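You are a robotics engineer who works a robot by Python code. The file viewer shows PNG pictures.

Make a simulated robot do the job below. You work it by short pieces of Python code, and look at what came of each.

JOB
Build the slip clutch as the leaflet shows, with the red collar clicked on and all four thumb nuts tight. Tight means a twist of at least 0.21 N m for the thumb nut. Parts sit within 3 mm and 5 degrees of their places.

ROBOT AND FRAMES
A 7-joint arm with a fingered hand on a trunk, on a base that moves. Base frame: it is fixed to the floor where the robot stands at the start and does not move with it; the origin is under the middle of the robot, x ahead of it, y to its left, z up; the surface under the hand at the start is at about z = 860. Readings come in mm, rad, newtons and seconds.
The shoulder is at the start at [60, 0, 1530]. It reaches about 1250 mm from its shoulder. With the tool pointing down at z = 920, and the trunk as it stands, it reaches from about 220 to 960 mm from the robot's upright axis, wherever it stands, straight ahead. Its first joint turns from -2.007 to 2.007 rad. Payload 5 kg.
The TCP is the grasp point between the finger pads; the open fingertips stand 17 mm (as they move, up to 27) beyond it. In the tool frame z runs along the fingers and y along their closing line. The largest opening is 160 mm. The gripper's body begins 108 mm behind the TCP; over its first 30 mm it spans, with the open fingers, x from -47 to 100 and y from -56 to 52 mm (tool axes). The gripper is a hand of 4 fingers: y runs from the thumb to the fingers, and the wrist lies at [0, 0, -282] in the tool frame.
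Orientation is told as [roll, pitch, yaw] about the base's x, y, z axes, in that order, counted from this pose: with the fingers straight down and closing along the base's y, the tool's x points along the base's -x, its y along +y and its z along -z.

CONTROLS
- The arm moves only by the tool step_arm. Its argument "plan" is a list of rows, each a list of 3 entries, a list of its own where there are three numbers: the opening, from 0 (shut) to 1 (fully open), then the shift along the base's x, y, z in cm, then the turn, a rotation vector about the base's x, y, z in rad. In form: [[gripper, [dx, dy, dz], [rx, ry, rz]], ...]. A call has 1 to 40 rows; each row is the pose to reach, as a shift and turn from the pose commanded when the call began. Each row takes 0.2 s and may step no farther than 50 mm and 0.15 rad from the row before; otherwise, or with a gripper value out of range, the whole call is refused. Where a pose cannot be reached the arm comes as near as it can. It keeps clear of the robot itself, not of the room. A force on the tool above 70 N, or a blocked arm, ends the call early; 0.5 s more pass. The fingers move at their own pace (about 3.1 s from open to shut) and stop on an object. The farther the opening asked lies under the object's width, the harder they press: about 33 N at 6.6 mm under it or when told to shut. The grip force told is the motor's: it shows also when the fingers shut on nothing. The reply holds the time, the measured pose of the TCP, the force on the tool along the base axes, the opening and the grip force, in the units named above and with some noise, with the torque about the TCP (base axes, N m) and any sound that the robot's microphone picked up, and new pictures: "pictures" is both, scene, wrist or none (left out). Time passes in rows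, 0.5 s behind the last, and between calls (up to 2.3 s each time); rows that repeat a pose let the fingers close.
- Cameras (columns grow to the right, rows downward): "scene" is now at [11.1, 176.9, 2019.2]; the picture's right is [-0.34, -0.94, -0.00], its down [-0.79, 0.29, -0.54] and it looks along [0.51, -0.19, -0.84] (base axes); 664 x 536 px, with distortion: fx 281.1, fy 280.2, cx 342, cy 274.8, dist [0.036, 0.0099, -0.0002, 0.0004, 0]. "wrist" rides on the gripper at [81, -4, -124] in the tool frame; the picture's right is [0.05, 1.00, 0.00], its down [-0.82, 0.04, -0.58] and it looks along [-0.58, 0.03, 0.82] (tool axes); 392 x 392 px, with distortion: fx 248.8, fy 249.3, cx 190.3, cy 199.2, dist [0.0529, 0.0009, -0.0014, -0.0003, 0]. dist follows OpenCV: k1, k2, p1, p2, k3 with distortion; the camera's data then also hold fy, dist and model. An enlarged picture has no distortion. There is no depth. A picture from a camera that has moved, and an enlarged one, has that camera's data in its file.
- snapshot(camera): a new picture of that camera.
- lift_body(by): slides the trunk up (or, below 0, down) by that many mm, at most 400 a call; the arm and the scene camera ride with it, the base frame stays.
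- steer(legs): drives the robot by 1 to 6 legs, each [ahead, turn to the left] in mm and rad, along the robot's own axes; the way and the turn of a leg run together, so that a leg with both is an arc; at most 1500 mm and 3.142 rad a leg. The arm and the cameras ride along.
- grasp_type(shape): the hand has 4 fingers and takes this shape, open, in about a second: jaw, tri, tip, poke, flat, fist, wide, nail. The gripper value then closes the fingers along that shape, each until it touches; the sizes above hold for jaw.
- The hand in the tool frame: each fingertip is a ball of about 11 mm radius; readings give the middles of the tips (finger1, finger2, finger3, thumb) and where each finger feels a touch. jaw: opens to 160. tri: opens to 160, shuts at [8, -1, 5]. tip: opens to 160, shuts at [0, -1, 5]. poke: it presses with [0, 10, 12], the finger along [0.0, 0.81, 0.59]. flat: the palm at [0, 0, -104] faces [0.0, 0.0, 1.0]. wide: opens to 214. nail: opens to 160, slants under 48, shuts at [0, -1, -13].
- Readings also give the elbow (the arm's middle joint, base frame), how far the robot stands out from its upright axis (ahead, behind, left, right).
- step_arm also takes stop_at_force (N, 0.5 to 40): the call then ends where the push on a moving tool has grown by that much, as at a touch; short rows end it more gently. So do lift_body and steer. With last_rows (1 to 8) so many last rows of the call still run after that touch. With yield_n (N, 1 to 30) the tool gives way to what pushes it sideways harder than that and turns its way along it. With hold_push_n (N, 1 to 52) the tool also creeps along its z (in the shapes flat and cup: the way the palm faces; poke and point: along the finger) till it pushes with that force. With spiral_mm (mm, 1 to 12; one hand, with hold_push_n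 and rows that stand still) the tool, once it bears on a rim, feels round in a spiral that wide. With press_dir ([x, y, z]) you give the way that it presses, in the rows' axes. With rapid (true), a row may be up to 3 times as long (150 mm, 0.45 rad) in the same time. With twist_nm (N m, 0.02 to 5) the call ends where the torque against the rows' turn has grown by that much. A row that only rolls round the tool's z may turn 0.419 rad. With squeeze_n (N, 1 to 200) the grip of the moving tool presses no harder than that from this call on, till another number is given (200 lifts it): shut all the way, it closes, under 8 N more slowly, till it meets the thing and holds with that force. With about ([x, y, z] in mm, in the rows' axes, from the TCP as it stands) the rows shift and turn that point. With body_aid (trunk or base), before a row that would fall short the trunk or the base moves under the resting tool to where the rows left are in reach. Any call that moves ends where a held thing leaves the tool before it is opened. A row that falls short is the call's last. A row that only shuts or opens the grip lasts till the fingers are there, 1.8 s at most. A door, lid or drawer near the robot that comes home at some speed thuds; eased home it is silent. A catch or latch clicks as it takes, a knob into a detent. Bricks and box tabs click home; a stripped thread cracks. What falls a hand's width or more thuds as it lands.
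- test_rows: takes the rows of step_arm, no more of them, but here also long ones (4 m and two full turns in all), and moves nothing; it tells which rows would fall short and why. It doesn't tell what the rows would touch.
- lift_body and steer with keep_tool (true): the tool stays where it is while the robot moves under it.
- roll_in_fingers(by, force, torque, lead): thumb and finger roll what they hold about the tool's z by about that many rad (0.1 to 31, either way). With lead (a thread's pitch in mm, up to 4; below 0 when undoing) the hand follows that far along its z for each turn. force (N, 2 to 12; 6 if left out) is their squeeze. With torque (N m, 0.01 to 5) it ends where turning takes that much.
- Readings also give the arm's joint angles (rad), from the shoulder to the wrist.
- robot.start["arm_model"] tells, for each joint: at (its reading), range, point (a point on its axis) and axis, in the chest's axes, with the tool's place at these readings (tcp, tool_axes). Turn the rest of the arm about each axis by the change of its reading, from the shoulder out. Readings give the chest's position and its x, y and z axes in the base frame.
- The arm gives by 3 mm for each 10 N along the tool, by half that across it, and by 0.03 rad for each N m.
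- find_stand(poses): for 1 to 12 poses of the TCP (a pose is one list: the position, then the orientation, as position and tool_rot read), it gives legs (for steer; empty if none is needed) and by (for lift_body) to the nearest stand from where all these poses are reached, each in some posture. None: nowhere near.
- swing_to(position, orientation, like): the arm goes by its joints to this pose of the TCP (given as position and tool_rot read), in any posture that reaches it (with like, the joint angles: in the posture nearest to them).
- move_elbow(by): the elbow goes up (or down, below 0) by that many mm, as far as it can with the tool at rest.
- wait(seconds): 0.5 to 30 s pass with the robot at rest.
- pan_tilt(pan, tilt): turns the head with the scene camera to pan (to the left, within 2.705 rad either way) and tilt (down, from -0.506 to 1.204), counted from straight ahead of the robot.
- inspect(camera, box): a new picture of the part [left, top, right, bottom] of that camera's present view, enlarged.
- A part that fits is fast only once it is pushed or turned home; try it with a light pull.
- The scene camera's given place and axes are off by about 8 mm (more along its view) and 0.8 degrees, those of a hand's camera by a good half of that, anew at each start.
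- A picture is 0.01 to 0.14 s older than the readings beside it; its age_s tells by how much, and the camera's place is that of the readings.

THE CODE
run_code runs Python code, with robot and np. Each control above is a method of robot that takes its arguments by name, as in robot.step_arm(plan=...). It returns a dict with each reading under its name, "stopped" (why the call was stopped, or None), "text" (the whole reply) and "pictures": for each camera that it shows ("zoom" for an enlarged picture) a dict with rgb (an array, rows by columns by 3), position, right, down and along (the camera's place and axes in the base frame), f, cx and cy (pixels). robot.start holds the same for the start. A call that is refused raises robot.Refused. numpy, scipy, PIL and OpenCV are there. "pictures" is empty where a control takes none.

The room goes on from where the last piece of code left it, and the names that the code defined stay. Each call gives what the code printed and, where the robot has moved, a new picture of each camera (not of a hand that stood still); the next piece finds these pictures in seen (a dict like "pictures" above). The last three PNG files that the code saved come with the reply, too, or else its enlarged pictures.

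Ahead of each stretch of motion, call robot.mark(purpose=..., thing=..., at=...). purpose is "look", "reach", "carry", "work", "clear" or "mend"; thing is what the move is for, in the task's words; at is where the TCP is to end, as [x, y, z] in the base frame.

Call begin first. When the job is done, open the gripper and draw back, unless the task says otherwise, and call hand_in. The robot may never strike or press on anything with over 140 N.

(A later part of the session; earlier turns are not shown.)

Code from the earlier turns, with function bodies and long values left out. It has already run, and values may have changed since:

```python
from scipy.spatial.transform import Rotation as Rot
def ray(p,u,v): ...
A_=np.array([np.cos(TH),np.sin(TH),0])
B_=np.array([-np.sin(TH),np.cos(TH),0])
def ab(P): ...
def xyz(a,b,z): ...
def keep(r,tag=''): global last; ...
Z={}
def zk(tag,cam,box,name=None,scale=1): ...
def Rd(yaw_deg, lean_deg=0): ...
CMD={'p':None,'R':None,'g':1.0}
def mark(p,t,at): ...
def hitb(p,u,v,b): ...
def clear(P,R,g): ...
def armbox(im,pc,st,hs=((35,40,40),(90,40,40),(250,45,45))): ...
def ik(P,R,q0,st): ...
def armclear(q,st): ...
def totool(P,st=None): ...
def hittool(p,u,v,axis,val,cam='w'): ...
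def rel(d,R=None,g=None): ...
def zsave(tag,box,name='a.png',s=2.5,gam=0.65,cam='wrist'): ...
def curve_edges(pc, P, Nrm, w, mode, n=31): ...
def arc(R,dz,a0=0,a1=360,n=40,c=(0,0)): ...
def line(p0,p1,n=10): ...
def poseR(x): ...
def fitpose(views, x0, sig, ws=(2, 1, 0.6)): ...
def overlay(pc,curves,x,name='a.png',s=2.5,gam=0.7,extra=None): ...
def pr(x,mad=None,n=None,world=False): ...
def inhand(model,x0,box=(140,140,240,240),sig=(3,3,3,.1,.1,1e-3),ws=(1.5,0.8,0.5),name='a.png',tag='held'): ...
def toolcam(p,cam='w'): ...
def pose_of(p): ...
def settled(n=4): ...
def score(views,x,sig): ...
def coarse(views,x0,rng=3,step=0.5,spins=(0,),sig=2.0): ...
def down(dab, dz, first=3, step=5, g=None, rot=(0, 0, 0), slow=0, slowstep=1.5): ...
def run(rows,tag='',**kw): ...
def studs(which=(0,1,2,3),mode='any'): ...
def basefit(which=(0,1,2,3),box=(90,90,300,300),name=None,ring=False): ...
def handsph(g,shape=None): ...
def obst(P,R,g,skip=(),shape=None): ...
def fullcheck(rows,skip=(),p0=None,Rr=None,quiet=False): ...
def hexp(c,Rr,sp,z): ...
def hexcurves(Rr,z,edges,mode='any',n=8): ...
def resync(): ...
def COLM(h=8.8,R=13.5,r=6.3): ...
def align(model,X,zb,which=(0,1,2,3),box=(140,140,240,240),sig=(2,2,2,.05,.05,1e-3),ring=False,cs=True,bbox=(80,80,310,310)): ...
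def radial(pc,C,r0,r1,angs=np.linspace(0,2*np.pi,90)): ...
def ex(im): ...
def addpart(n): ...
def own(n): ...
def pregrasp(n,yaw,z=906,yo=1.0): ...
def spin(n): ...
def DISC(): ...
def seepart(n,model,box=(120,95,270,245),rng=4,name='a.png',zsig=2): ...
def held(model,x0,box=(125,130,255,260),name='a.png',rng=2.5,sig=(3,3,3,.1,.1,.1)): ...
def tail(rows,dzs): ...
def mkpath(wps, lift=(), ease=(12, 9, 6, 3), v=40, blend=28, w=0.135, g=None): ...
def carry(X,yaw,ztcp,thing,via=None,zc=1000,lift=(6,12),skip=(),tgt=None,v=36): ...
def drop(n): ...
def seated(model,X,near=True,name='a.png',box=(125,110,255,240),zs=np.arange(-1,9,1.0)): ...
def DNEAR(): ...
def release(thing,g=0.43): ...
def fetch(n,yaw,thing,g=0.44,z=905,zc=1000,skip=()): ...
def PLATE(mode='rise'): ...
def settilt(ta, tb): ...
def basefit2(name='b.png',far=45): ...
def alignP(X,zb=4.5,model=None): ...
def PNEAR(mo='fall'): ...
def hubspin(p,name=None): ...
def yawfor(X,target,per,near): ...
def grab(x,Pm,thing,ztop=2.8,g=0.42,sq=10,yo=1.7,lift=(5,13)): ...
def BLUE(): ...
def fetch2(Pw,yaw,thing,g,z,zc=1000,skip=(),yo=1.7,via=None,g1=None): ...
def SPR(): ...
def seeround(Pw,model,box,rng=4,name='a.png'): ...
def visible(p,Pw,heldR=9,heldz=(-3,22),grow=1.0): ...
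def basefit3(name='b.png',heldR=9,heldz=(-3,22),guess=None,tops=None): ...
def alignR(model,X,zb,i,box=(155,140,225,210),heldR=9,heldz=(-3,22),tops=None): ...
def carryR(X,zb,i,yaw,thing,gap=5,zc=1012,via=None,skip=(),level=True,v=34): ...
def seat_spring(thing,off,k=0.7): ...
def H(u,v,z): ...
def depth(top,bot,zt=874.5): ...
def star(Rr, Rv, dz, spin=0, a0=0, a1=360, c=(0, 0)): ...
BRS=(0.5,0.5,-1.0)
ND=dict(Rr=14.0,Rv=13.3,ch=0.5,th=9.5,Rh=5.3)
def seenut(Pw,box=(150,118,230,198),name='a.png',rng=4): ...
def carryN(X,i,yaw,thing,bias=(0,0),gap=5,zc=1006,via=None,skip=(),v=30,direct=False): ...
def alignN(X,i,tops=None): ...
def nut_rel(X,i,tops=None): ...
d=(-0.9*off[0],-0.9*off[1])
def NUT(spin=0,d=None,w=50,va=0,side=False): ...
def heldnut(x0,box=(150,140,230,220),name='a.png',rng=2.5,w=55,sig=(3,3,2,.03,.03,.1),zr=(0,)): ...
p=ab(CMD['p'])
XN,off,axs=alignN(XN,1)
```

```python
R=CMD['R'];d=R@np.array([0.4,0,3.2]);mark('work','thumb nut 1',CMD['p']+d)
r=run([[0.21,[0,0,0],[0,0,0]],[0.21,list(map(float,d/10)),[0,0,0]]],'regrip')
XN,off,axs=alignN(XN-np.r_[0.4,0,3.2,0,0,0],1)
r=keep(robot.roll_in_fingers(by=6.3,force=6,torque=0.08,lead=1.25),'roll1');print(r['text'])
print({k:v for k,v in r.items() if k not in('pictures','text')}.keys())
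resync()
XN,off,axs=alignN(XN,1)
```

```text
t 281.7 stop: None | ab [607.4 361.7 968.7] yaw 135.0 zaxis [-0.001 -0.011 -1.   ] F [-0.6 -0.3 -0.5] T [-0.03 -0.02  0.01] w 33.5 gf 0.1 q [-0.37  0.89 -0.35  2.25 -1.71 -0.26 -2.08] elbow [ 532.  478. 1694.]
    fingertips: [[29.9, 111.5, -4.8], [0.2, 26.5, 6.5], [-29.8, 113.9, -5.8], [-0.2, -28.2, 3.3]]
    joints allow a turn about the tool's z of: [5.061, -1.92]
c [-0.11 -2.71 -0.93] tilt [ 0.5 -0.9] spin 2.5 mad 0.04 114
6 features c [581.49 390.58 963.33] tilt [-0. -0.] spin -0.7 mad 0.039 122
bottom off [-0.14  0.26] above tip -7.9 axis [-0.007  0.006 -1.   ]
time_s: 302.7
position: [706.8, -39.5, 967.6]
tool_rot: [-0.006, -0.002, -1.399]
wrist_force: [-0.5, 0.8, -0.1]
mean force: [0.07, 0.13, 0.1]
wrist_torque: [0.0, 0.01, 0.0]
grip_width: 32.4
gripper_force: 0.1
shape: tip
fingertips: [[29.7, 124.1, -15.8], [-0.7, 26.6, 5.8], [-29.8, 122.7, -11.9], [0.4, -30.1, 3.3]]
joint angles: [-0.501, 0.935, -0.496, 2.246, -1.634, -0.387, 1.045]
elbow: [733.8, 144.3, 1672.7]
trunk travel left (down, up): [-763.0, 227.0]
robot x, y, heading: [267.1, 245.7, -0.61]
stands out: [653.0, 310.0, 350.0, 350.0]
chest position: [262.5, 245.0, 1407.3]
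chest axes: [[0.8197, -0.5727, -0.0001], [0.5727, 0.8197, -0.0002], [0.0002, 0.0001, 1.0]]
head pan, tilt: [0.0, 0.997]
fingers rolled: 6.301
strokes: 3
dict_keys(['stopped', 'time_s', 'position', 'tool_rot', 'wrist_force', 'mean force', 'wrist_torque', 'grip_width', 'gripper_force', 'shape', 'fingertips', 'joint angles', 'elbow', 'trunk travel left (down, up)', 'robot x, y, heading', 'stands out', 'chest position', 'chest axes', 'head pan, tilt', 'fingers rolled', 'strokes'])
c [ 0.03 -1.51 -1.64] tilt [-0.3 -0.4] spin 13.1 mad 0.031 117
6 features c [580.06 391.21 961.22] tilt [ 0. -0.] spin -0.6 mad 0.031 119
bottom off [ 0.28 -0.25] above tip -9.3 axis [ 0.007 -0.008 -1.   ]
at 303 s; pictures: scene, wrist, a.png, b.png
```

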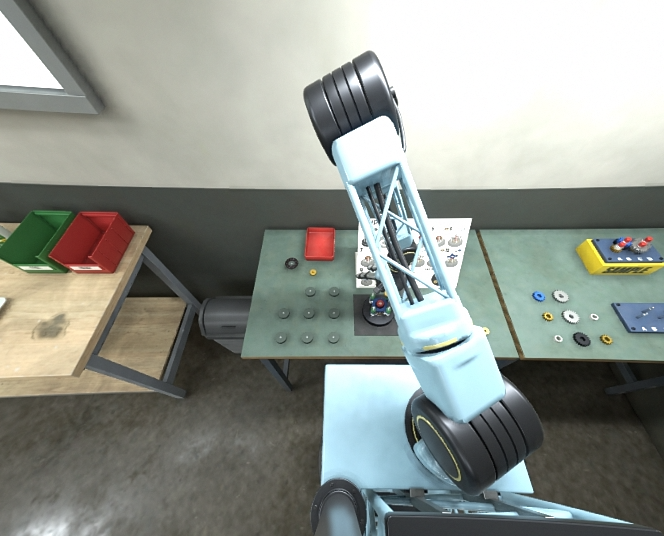

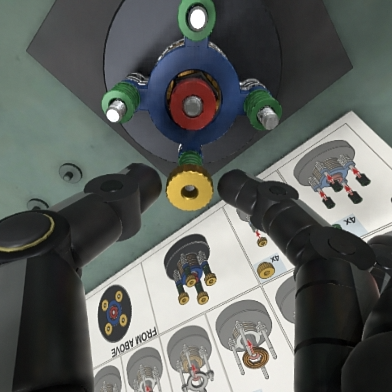

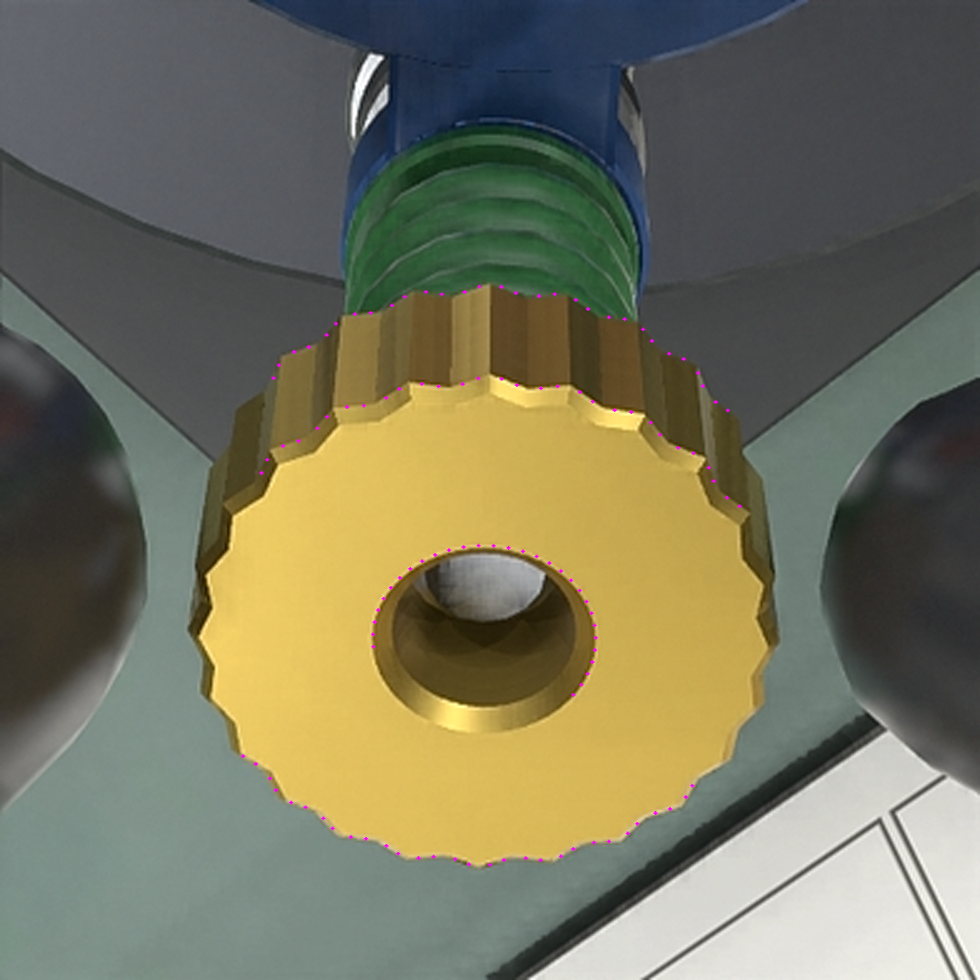

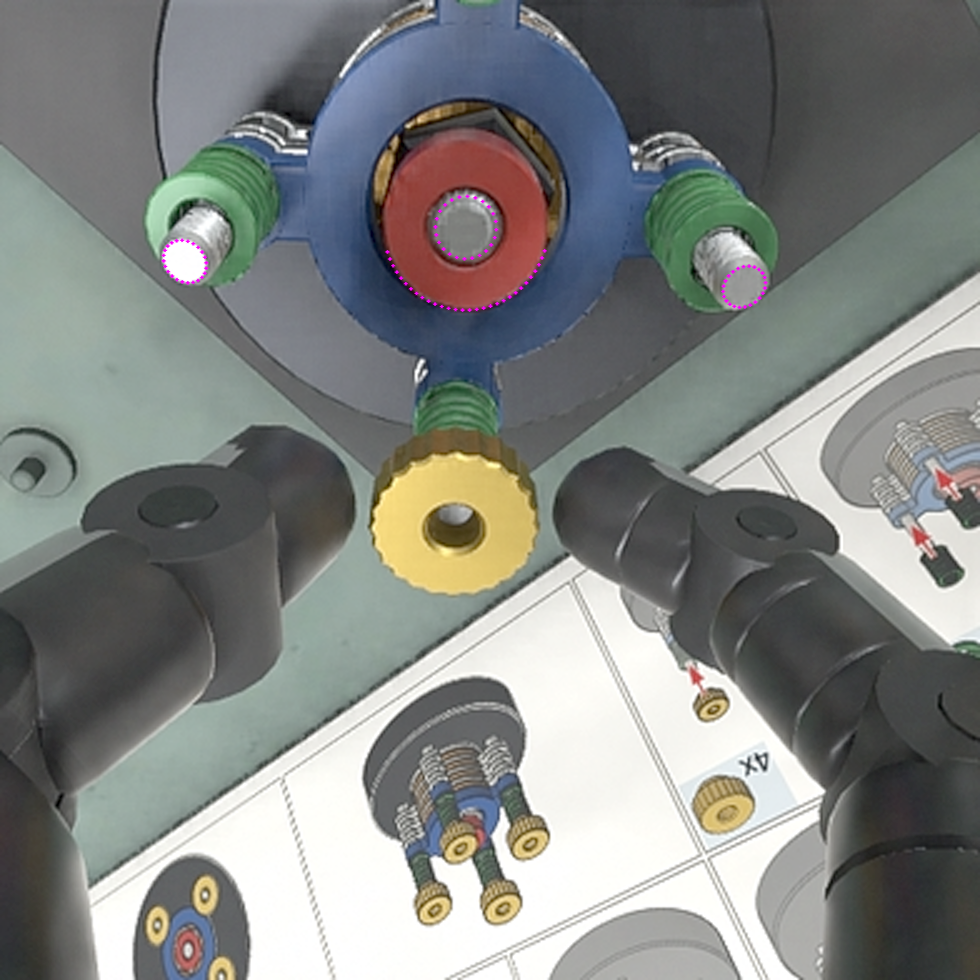

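```python
def meanpose(n=12):
    Ps=[pose_of(robot.snapshot(camera='wrist')['pictures']['wrist']) for _ in range(n)]
    P=np.array([a for a,b in Ps]);return P.mean(0),Rot.from_matrix(np.array([b for a,b in Ps])).mean().as_matrix(),P.std(0)
P,R,sd=meanpose();print(ab(P),sd,ab(CMD['p']),ab(R[:,2]),ab(CMD['R'][:,2]))
zsave('thumb',(0,140,180,320),'a.png',gam=.6)
zsave('fing',(200,120,392,312),'b.png',gam=.6)
zsave('sc',(330,200,480,350),'c.png',gam=.9,cam='scene')
```

```text
[609.328 363.506 965.303] [0. 0. 0.] [608.765 362.873 966.451] [-0.002 -0.006 -1.   ] [-0.002 -0.006 -1.   ]
at 303 s; pictures: a.png, b.png, c.png
```

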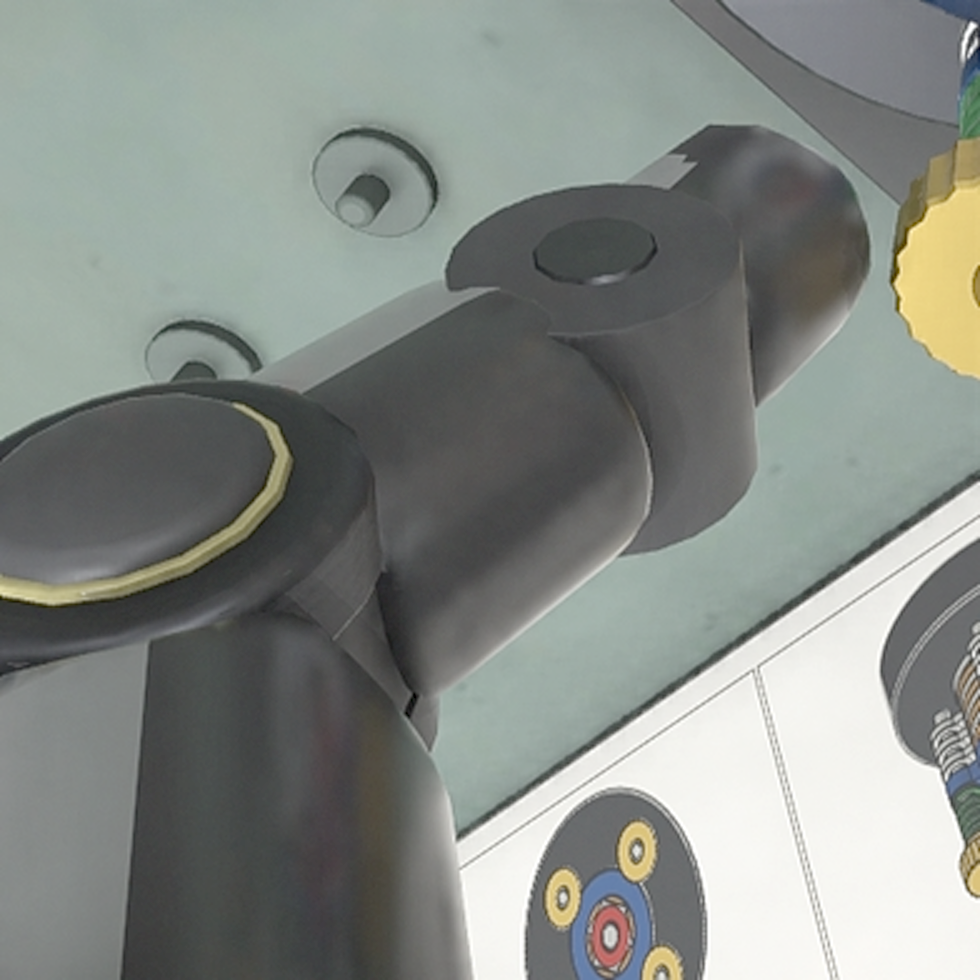

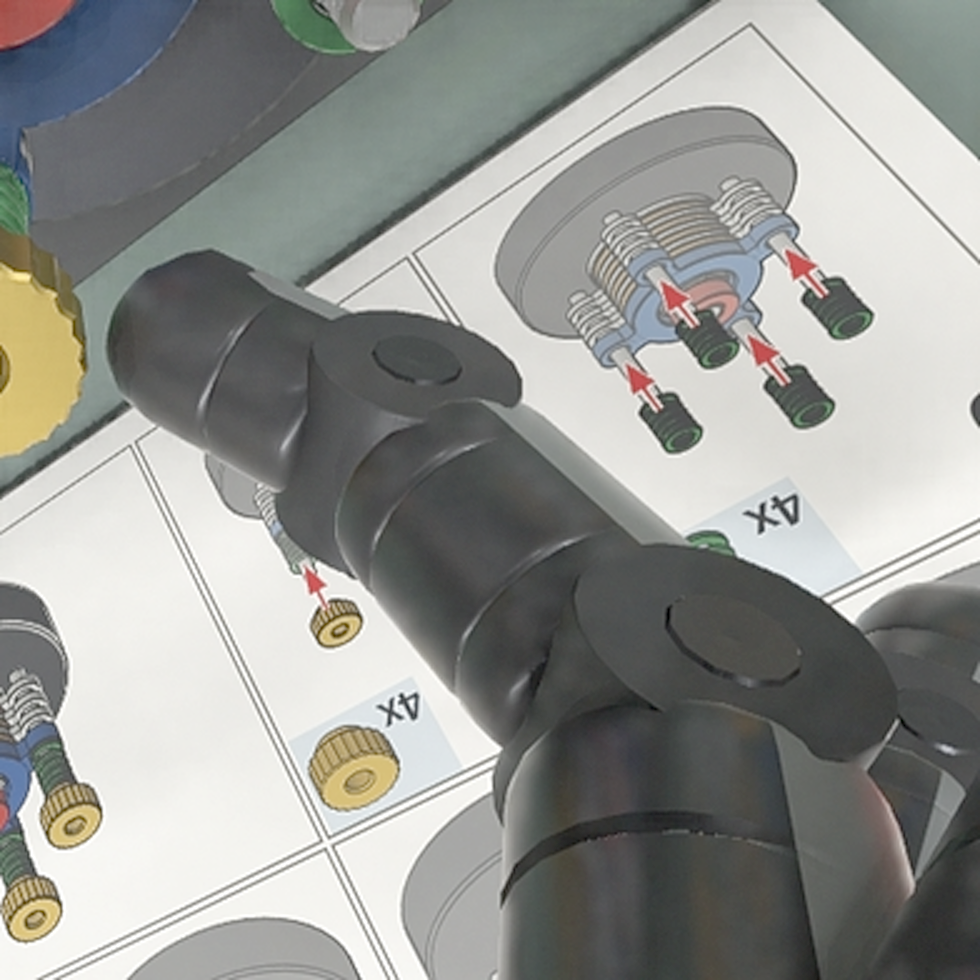

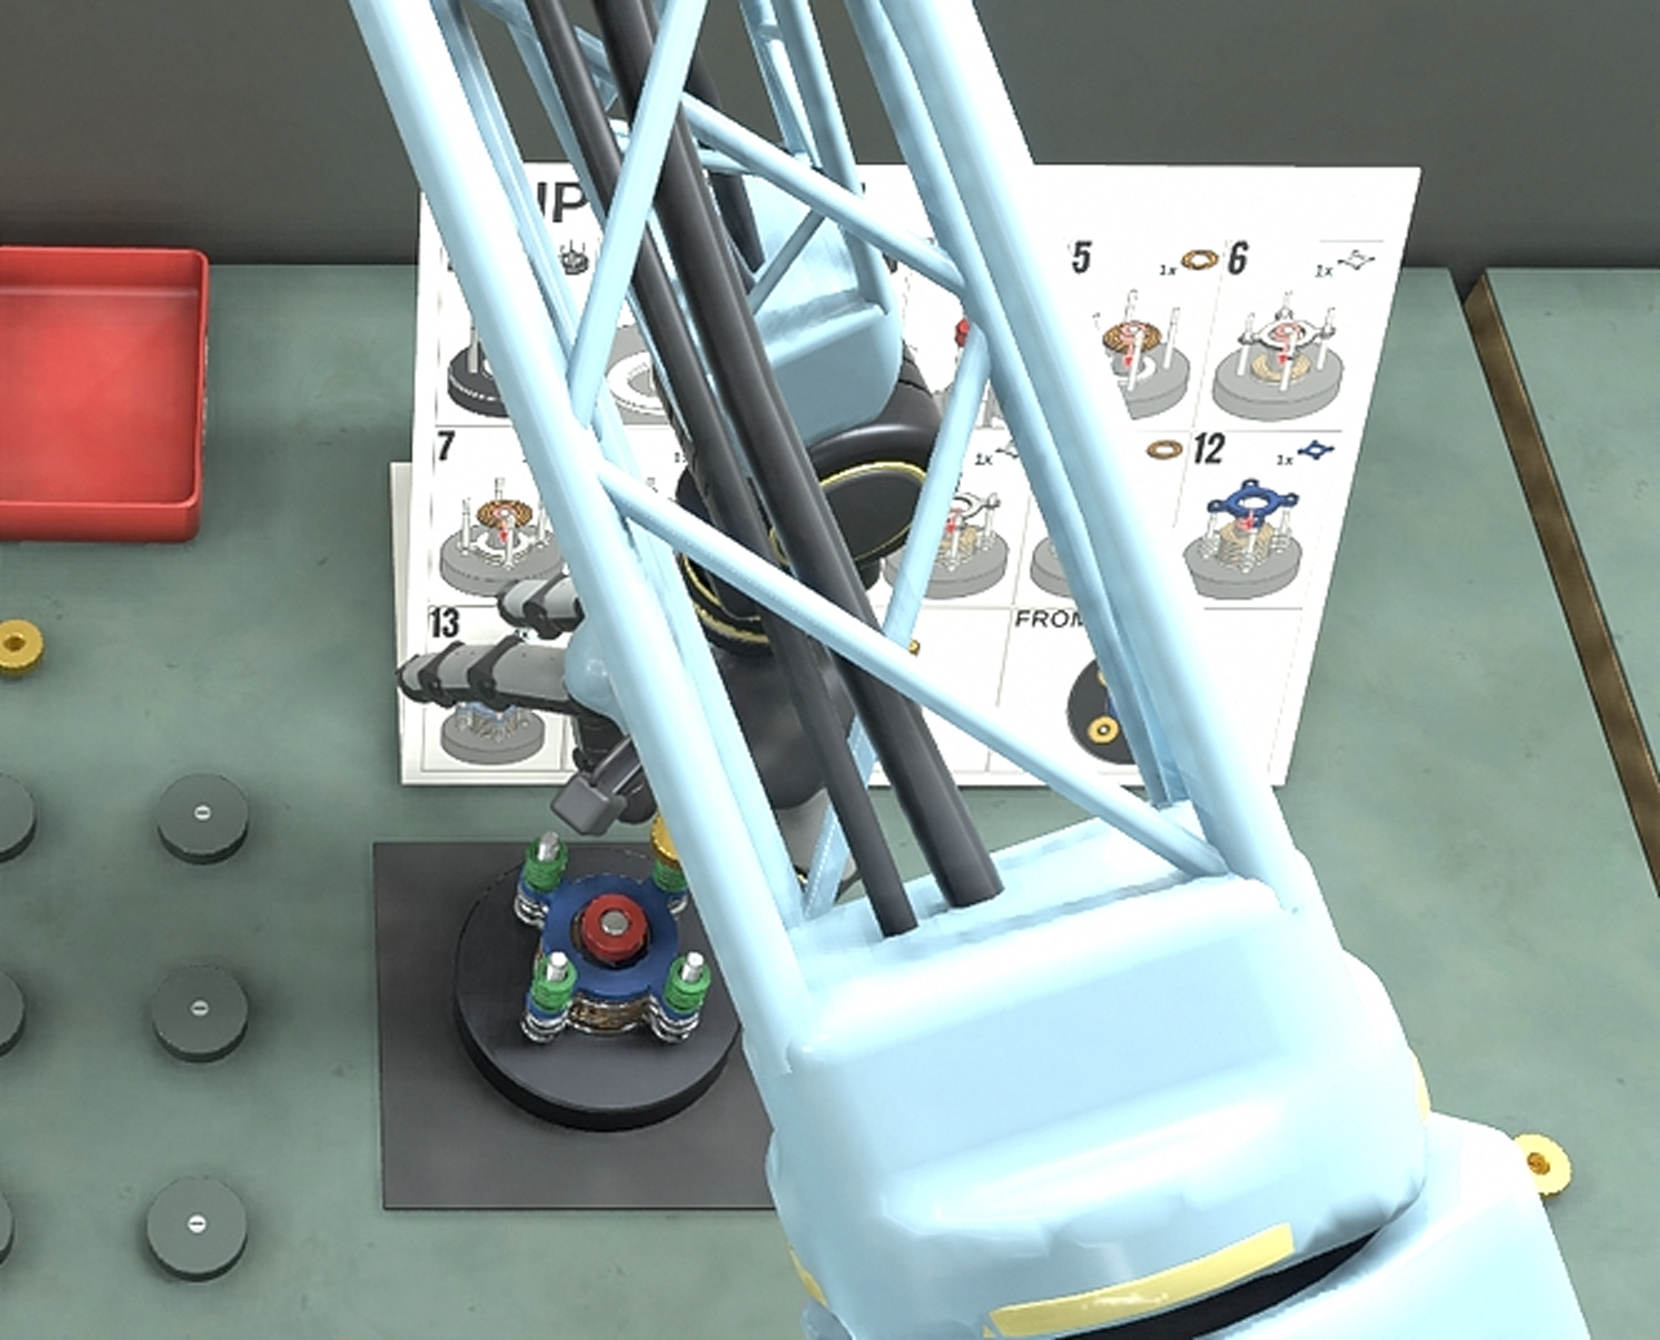

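```python
def onx(tag,u,v,xp):
    tc=toolcam(Z[tag]);o,d=ray(tc,(u+.5)/2.5-.5,(v+.5)/2.5-.5);return (o+d*(xp-o[0])/d[0]).round(1)
print(last['fingertips'])
for xp in (12,13.5,15):
    print(xp,'thumb knuckle',onx('thumb',595,252,xp),'rim',onx('thumb',447,272,xp),onx('thumb',745,245,xp),onx('thumb',620,185,xp),'2nd',onx('thumb',130,490,xp+4))
for xp in (10,11.5):
    print(xp,'finger knuckle',onx('fing',417,362,xp),'rim',onx('fing',313,355,xp),onx('fing',521,390,xp),'2nd',onx('fing',735,640,xp+2))
print('thumb outline at x=0',[onx('thumb',u,v,0) for u,v in[(868,250),(712,126),(635,180)]])
print('thumb outline at x=8',[onx('thumb',u,v,8) for u,v in[(868,250),(712,126),(635,180),(445,283),(255,378)]])
```

```text
[[29.7, 124.1, -15.8], [-0.7, 26.6, 5.8], [-29.8, 122.7, -11.9], [0.4, -30.1, 3.3]]
12 thumb knuckle [ 12.  -41.  -16.9] rim [ 12.  -52.9 -21.1] [ 12.  -27.8 -14.6] [ 12.  -41.7  -4.6] 2nd [ 16.  -61.8 -54.3]
13.5 thumb knuckle [ 13.5 -40.3 -19.2] rim [ 13.5 -51.9 -23.3] [ 13.5 -27.3 -17. ] [ 13.5 -40.9  -7.2] 2nd [ 17.5 -60.5 -55.9]
15 thumb knuckle [ 15.  -39.5 -21.5] rim [ 15.  -50.8 -25.5] [ 15.  -26.9 -19.3] [ 15.  -40.1  -9.8] 2nd [ 19.  -59.2 -57.5]
10 finger knuckle [ 10.   44.9 -11.6] rim [ 10.   34.2 -11.1] [ 10.   54.3 -16. ] 2nd [ 12.   57.3 -52.5]
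11.5 finger knuckle [ 11.5  43.9 -13.9] rim [ 11.5  33.3 -13.5] [ 11.5  53.  -18.3] 2nd [ 13.5  55.9 -54. ]
thumb outline at x=0 [array([  0. , -18.3,   4.2]), array([  0. , -40.2,  31.4]), array([  0. , -46.5,  17.2])]
thumb outline at x=8 [array([  8. , -17.1,  -8.3]), array([  8. , -36.8,  16.2]), array([  8. , -42.5,   3.4]), array([  8. , -55.2, -17. ]), array([  8. , -65.7, -32. ])]
at 303 s; pictures: none, as the robot has not moved
```

```python
PY=-1.5;CB=np.array([0.3,-0.7,0])   # true pinch middle in the tool frame; camera bias
def cyaw():
    y=CMD['R'][:,1];return float(np.degrees(np.arctan2(-y@A_,y@B_)))
NS=dict(yaw=cyaw())
def nutaxis(x): return CMD['p']+CMD['R']@(x[:3]-CB)     # top middle of the nut, in commanded coordinates
def spinrows(AX,y0,y1,z0,z1,g,hump=0,step=0.40,ease=True,fix=True):
    A=abs(np.radians(y1-y0));st=[]
    if ease and A>3*step: 
        e=[0.45*step,0.8*step];n=int(np.ceil((A-2*sum(e)+0.8*step)/step));st=e+[step]*n+[0.5*step]
    else: st=[1]*max(1,int(np.ceil(A/step)))
    u=np.cumsum(st)/np.sum(st);rows=[];p0=CMD['p'];R0_=CMD['R']
    e0=p0-(AX-Rd(y0)@[0,PY,0]);e0[2]=0;tl=Rot.from_matrix(R0_@Rd(y0).T).as_rotvec()
    for t in u:
        k=max(0,1-t*2) if fix else 1
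        R=Rot.from_rotvec(tl*k).as_matrix()@Rd(y0+(y1-y0)*t);P=AX-Rd(y0+(y1-y0)*t)@[0,PY,0]+e0*k;P[2]=z0+(z1-z0)*t+hump*min(1,np.sin(np.pi*t)*1.8)
        rows.append([g,[float(v) for v in (P-p0)/10],[float(v) for v in Rot.from_matrix(R@R0_.T).as_rotvec()]])
    return rows
def back(x,y1,ztop=-0.5,sq=6,hump=0,go=0.215,thing='thumb nut',skip=()):
    AX=nutaxis(x);y0=NS['yaw'];z1=AX[2]+ztop
    rows=([[go,[0,0,0],[0,0,0]]] if CMD['g']<0.1 else [])+spinrows(AX,y0,y1,CMD['p'][2],z1,go,hump)
    rows+=[[0,rows[-1][1],rows[-1][2]]]
    mark('work',thing,CMD['p']+np.array(rows[-1][1])*10);r=run(rows,thing+' back',squeeze_n=sq);NS['yaw']=y1;NS['AX']=AX;return r
def turn(y1,tw=0.07,step=0.40,thing='thumb nut',lead=1.25,**kw):
    y0=NS['yaw'];z0=CMD['p'][2];AX=CMD['p']+Rd(y0)@[0,PY,0]
    rows=spinrows(AX,y0,y1,z0,z0-lead*(y0-y1)/360,0,step=step,fix=False)
    mark('work',thing,CMD['p']+np.array(rows[-1][1])*10);r=run(rows,thing+' turn',twist_nm=tw,**kw)
    y=cyaw();NS['yaw']=y+360*round(((y1 if not r['stopped'] else (y0+y1)/2)-y)/360);return r
CMD['g']=0.2
rows=spinrows(nutaxis(XN),NS['yaw'],170,CMD['p'][2],CMD['p'][2],0.215);print(len(rows),robot.test_rows(plan=rows)['text'][:200]);fullcheck(rows,('st1','spr1'))
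r=back(XN,170,thing='thumb nut 1')
XN=heldnut(np.r_[0.3,-2.2,-0.5,0,0,0],rng=1.5)
r=turn(-46,thing='thumb nut 1')
XN,off,axs=alignN(XN,1)
```

```text
11 would fall short: row 9 (row 9: joint 7 at its end (1 is at the shoulder); short by 2.0 mm and 1.1 rad; another posture of the arm reaches the last pose; with body_aid the robot looks for a place from
rows 11 nearest part 9 st0 (row 10) leaflet/wall/table [ 34. 314.  90.]
t 306.6 stop: None | ab [609.1 360.3 968.5] yaw 170.2 zaxis [-0.004 -0.005 -1.   ] F [1.  1.5 0.2] T [ 0.03 -0.06 -0.04] w 22.3 gf 5.5 q [-0.13  0.85 -0.1   2.25 -2.24 -0.09 -2.25] elbow [ 541.  393. 1706.]
    fingertips: [[30.2, 122.8, -12.6], [-0.4, 20.3, 5.7], [-29.4, 120.6, -10.8], [0.4, -26.1, 4.2]]
    touch: [-, [1.0, 11.6, 6.9], -, [-1.3, -15.8, 4.0]]
    joints allow a turn about the tool's z of: [5.76, -1.222]
c [-0.57 -3.18 -0.16] tilt [ 0.3 -0.5] spin 4.3 mad 0.028 101
t 309.6 stop: None | ab [610.  363.6 968.3] yaw -46.2 zaxis [ 0.008 -0.002 -1.   ] F [-0.8  2.3  0.6] T [ 0.01 -0.01  0.01] w 22.8 gf 5.5 q [-0.48  0.92 -0.47  2.25 -1.61 -0.37  1.02] elbow [ 529.  518. 1680.]
    fingertips: [[29.9, 93.7, 4.7], [0.2, 21.8, 5.5], [-30.0, 95.0, 4.0], [0.2, -25.2, 4.1]]
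    touch: [-, [0.9, 12.7, 6.5], -, [0.8, -14.7, 3.8]]
    joints allow a turn about the tool's z of: [1.92, -5.061]
c [-0.31 -2.03  0.04] tilt [-0.  -0.3] spin 1.1 mad 0.034 112
6 features c [578.72 390.   962.96] tilt [0. 0.] spin -0.8 mad 0.028 120
bottom off [ 0.33 -0.23] above tip -10.0 axis [ 0.01  -0.004 -1.   ]
at 310 s; pictures: scene, wrist, a.png, b.png
```

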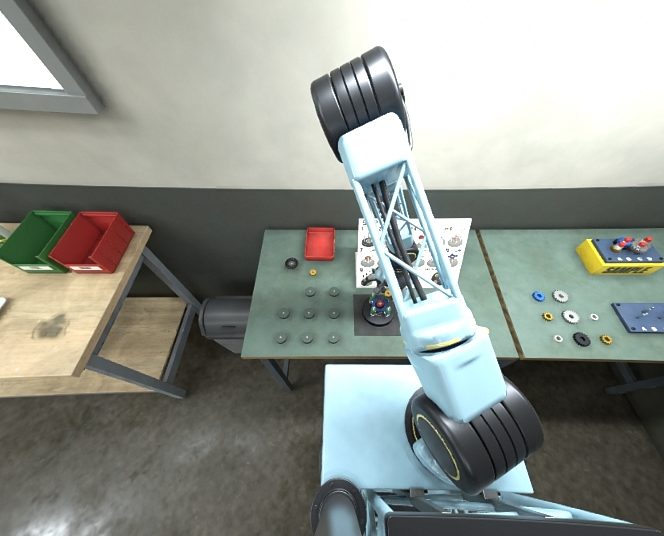

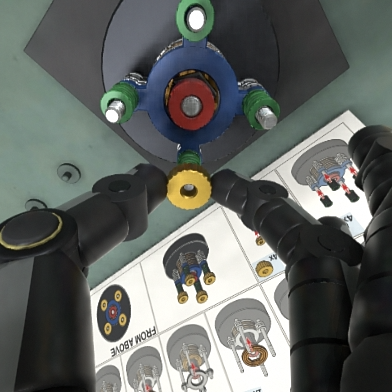

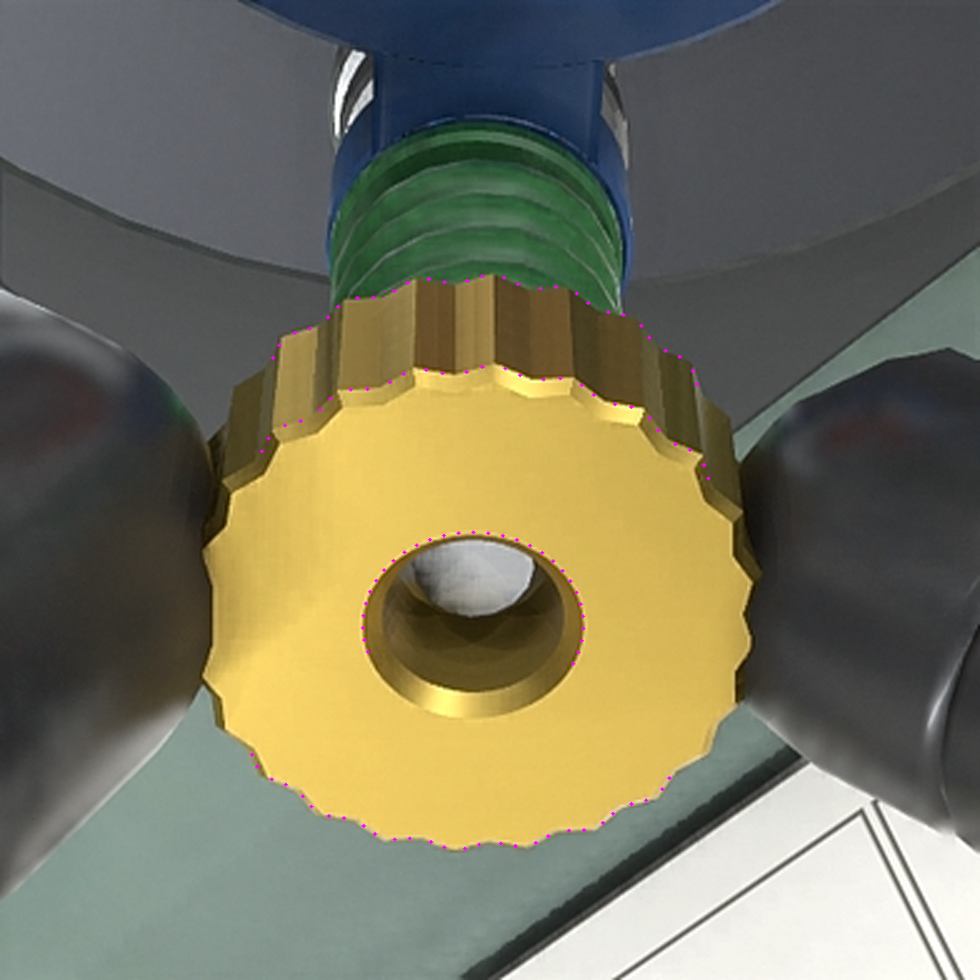

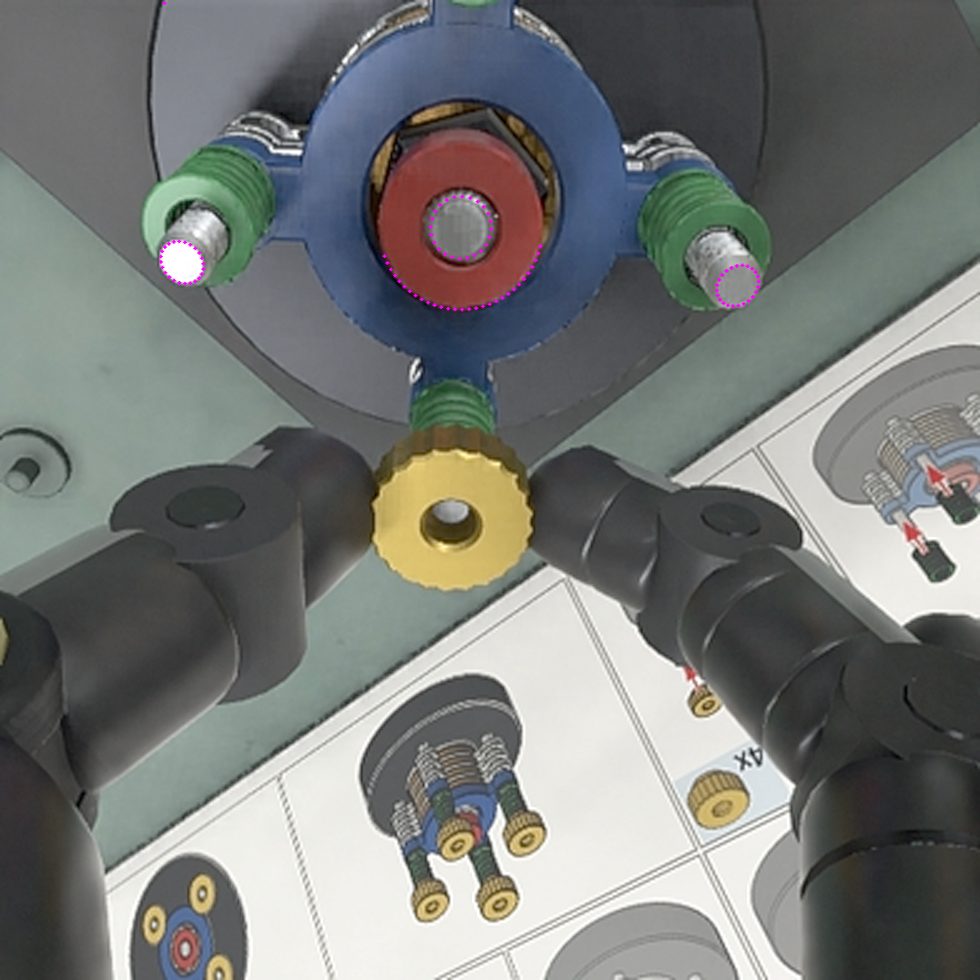

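```python
def back(x,y1,ztop=-0.5,sq=6,hump=0,go=0.215,gs=0.12,thing='thumb nut',skip=()):
    AX=nutaxis(x);y0=NS['yaw'];z1=AX[2]+ztop
    rows=([[go,[0,0,0],[0,0,0]]] if CMD['g']<0.17 else [])+spinrows(AX,y0,y1,CMD['p'][2],z1,go,hump)
    rows+=[[gs,rows[-1][1],rows[-1][2]]]
    mark('work',thing,CMD['p']+np.array(rows[-1][1])*10);r=run(rows,thing+' back',squeeze_n=sq);NS['yaw']=y1;NS['AX']=AX;return r
def turn(y1,tw=0.07,step=0.40,thing='thumb nut',lead=1.25,**kw):
    y0=NS['yaw'];z0=CMD['p'][2];AX=CMD['p']+Rd(y0)@[0,PY,0]
    rows=spinrows(AX,y0,y1,z0,z0-lead*(y0-y1)/360,CMD['g'],step=step,fix=False)
    mark('work',thing,CMD['p']+np.array(rows[-1][1])*10);r=run(rows,thing+' turn',twist_nm=tw,**kw)
    y=cyaw();NS['yaw']=y+360*round(((y1 if not r['stopped'] else (y0+y1)/2)-y)/360);return r
r=back(XN,170,thing='thumb nut 1')
XN=heldnut(np.r_[0.3,-2.2,-0.5,0,0,0],rng=1.5)
r=turn(-46,thing='thumb nut 1')
XN,off,axs=alignN(XN,1)
```

```text
t 314.6 stop: None | ab [609.1 360.2 966.7] yaw 169.7 zaxis [-0.004  0.004 -1.   ] F [-0.1  2.6  0.1] T [ 0.02  0.05 -0.01] w 23.9 gf 6.8 q [-0.12  0.85 -0.09  2.24 -2.18 -0.09 -2.31] elbow [ 543.  387. 1704.]
    fingertips: [[29.8, 112.7, -6.1], [-0.2, 19.3, 5.9], [-29.3, 107.8, -0.7], [-0.3, -26.3, 5.3]]
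    touch: [-, [0.9, 12.4, 6.2], -, [-1.0, -16.0, 5.1]]
    joints allow a turn about the tool's z of: [5.76, -1.222]
c [-0.66 -3.3  -0.91] tilt [-0.1 -0.4] spin 7.3 mad 0.027 97
t 317.6 stop: None | ab [610.  362.7 966. ] yaw -46.2 zaxis [ 0.004 -0.002 -1.   ] F [-1.8 -1.5  0.9] T [-0.02  0.01  0.06] w 23.0 gf 3.6 q [-0.48  0.93 -0.48  2.25 -1.61 -0.38  1.02] elbow [ 529.  521. 1677.]
    fingertips: [[30.2, 94.6, 3.4], [-0.1, 20.9, 5.6], [-29.3, 107.8, -0.7], [0.4, -25.1, 4.5]]
    touch: [-, [-0.2, 11.7, 5.1], -, [0.3, -14.9, 4.3]]
    joints allow a turn about the tool's z of: [1.92, -5.061]
c [ 0.34 -2.19 -0.59] tilt [ 0.2 -0.3] spin 14.4 mad 0.031 113
6 features c [579.84 389.9  962.17] tilt [ 0. -0.] spin -0.7 mad 0.03 112
bottom off [ 0.26 -0.2 ] above tip -10.7 axis [ 0.005 -0.007 -1.   ]
at 318 s; pictures: scene, wrist, a.png, b.png
```

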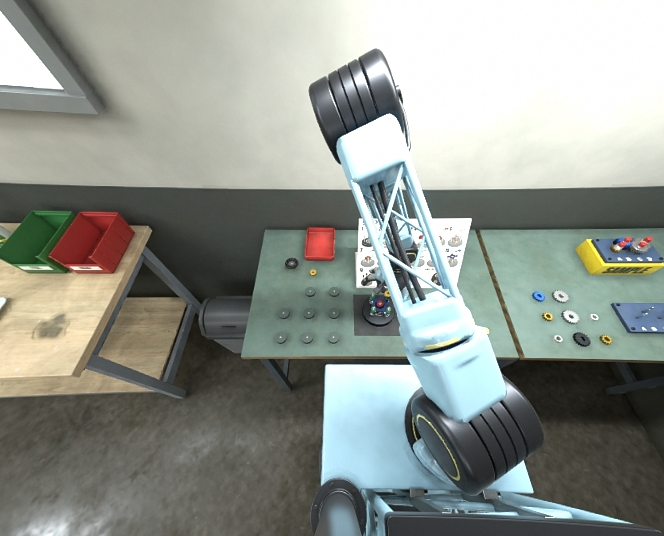

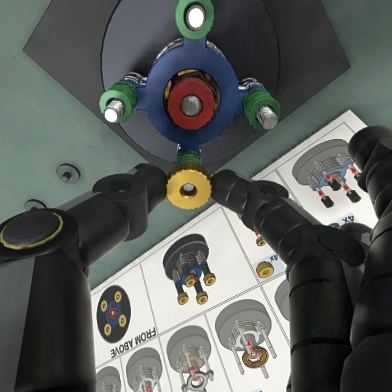

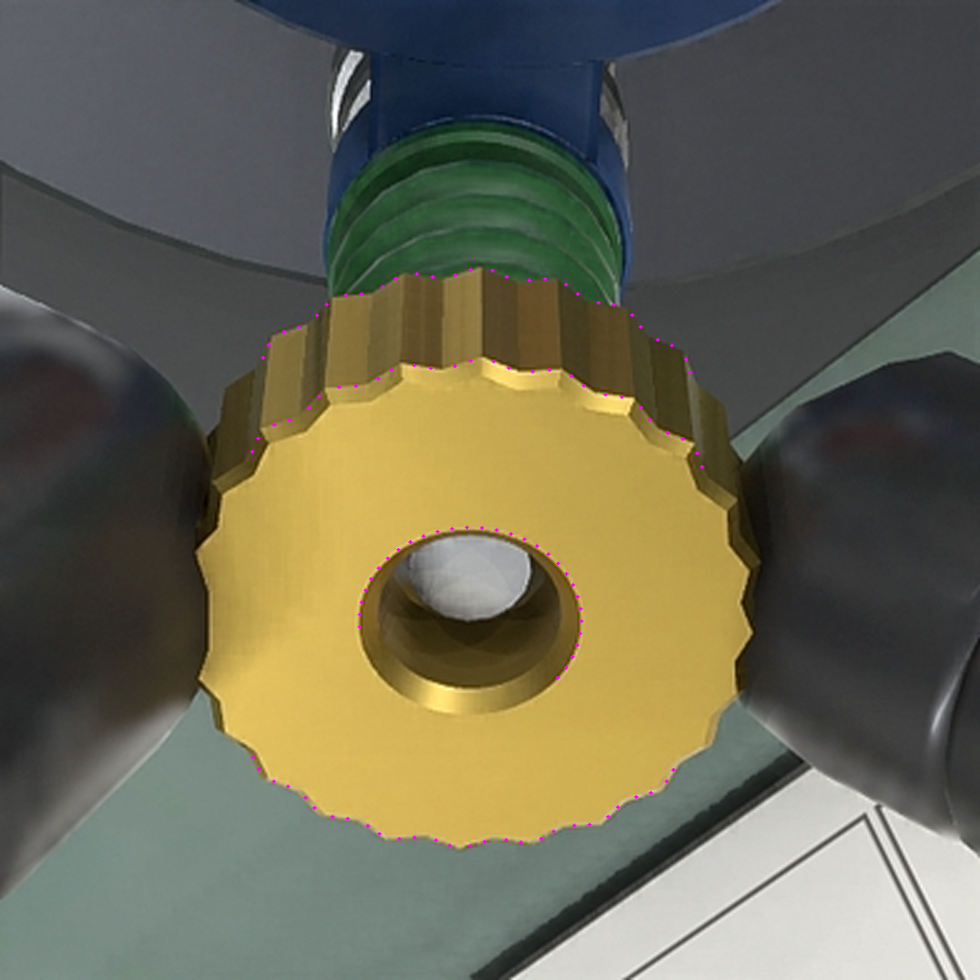

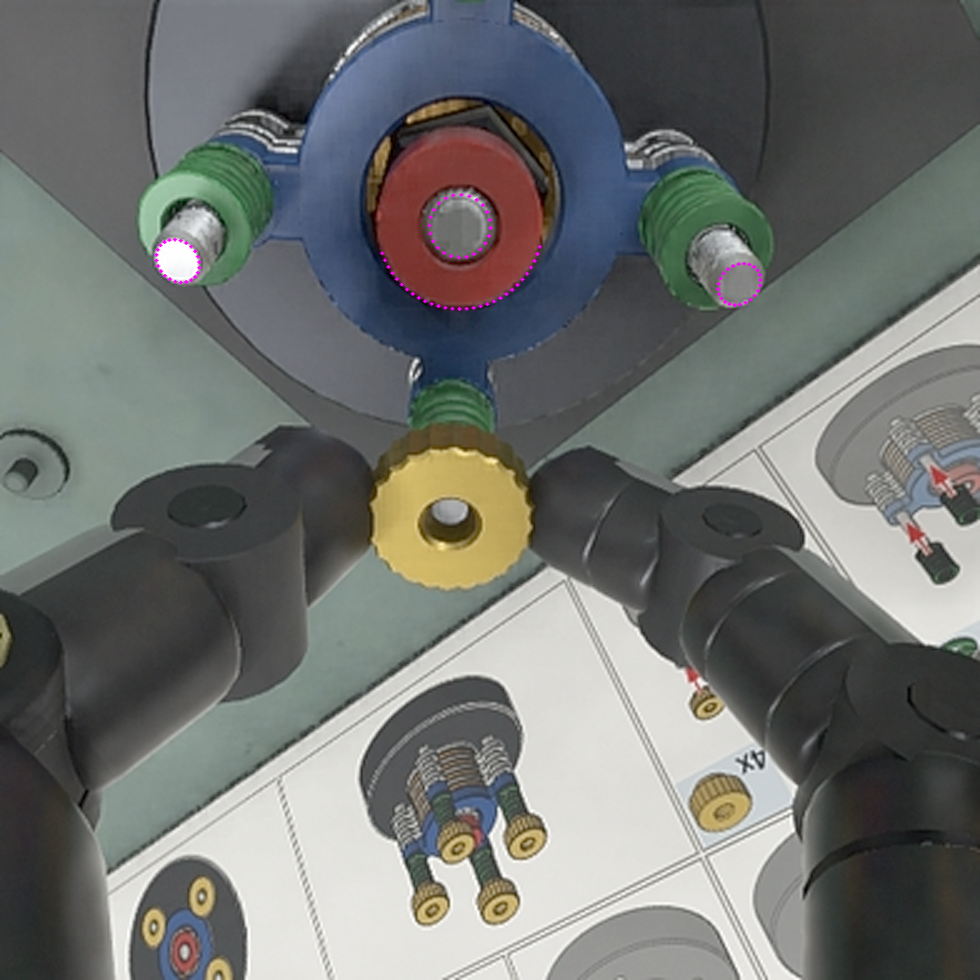

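```python
def spinrows(AX,y0,y1,z0,z1,g,hump=0,step=0.40,ease=True,fix=True,dend=(0,0,0)):
    A=abs(np.radians(y1-y0));st=[]
    if ease and A>3*step: 
        e=[0.45*step,0.8*step];n=int(np.ceil((A-1.75*step)/step));st=e+[step]*n+[0.5*step]
    else: st=[1]*max(1,int(np.ceil(A/step)))
    u=np.cumsum(st)/np.sum(st);rows=[];p0=CMD['p'];R0_=CMD['R']
    e0=p0-(AX-Rd(y0)@[0,PY,0]);e0[2]=0;tl=Rot.from_matrix(R0_@Rd(y0).T).as_rotvec()
    for t in u:
        k=max(0,1-t*2) if fix else 1
        R=Rot.from_rotvec(tl*k).as_matrix()@Rd(y0+(y1-y0)*t);P=AX-Rd(y0+(y1-y0)*t)@[0,PY,0]+e0*k+np.array(dend)*t;P[2]=z0+(z1-z0)*t+hump*min(1,np.sin(np.pi*t)*1.8)
        rows.append([g,[float(v) for v in (P-p0)/10],[float(v) for v in Rot.from_matrix(R@R0_.T).as_rotvec()]])
    return rows
def back(x,y1,ztop=-0.5,sq=6,hump=0,go=0.215,gs=0,thing='thumb nut',dend=(0,0)):
    AX=nutaxis(x);y0=NS['yaw'];z1=AX[2]+ztop;NS['dend']=Rd(y1)@np.r_[dend,0]
    rows=([[go,[0,0,0],[0,0,0]]] if CMD['g']<0.17 else [])+spinrows(AX,y0,y1,CMD['p'][2],z1,go,hump,dend=NS['dend'])
    rows+=[[gs,rows[-1][1],rows[-1][2]]]
    mark('work',thing,CMD['p']+np.array(rows[-1][1])*10);r=run(rows,thing+' back',squeeze_n=sq);NS['yaw']=y1;NS['AX']=AX;return r
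def turn(y1,tw=0.07,step=0.40,thing='thumb nut',lead=1.25,undo=1.0,**kw):
    y0=NS['yaw'];z0=CMD['p'][2];AX=CMD['p']+Rd(y0)@[0,PY,0]
    rows=spinrows(AX,y0,y1,z0,z0-lead*(y0-y1)/360,CMD['g'],step=step,fix=False,dend=-undo*NS.get('dend',np.zeros(3)));NS['dend']=np.zeros(3)
    mark('work',thing,CMD['p']+np.array(rows[-1][1])*10);r=run(rows,thing+' turn',twist_nm=tw,**kw)
    y=cyaw();NS['yaw']=y+360*round(((y1 if not r['stopped'] else (y0+y1)/2)-y)/360);return r
r=back(XN,170,sq=8,thing='thumb nut 1',dend=(-0.9,-1.0))
XN=heldnut(np.r_[0.3,-2.2,-0.5,0,0,0],rng=1.5)
r=turn(-46,tw=0.10,step=0.3,thing='thumb nut 1')
XN,off,axs=alignN(XN,1)
```

```text
t 323.0 stop: None | ab [608.5 361.6 966.2] yaw 169.7 zaxis [-0.002  0.003 -1.   ] F [ 0.2  0.9 -0.3] T [ 0.01  0.03 -0.01] w 24.5 gf 8.0 q [-0.15  0.85 -0.12  2.25 -2.04 -0.11 -2.44] elbow [ 546.  398. 1706.]
    fingertips: [[29.2, 112.1, -4.4], [-0.2, 21.0, 5.8], [-30.3, 108.0, -1.2], [0.1, -26.0, 3.2]]
    touch: [-, [1.0, 12.2, 6.0], -, [-0.7, -15.8, 4.4]]
    joints allow a turn about the tool's z of: [5.76, -1.222]
c [ 0.09 -2.76 -1.27] tilt [-0.1 -0.5] spin 5.4 mad 0.032 109
t 326.2 stop: None | ab [610.1 362.8 965.5] yaw -46.3 zaxis [ 0.002  0.001 -1.   ] F [-2.   2.   0.1] T [ 0.02 -0.03  0.02] w 24.5 gf 7.9 q [-0.49  0.94 -0.48  2.25 -1.61 -0.39  1.02] elbow [ 529.  525. 1673.]
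    fingertips: [[29.7, 94.8, 4.0], [-0.2, 21.0, 5.8], [-29.9, 102.0, 1.6], [-0.4, -24.9, 4.1]]
    touch: [-, [-0.3, 11.7, 5.7], -, [0.0, -15.5, 4.2]]
    joints allow a turn about the tool's z of: [1.92, -5.061]
c [ 0.62 -2.38 -1.19] tilt [-0.2 -0.4] spin 1.7 mad 0.027 117
6 features c [579.39 390.5  962.74] tilt [ 0. -0.] spin -0.8 mad 0.026 115
bottom off [ 0.3 -0.2] above tip -11.4 axis [ 0.012 -0.003 -1.   ]
at 326 s; pictures: scene, wrist, a.png, b.png
```

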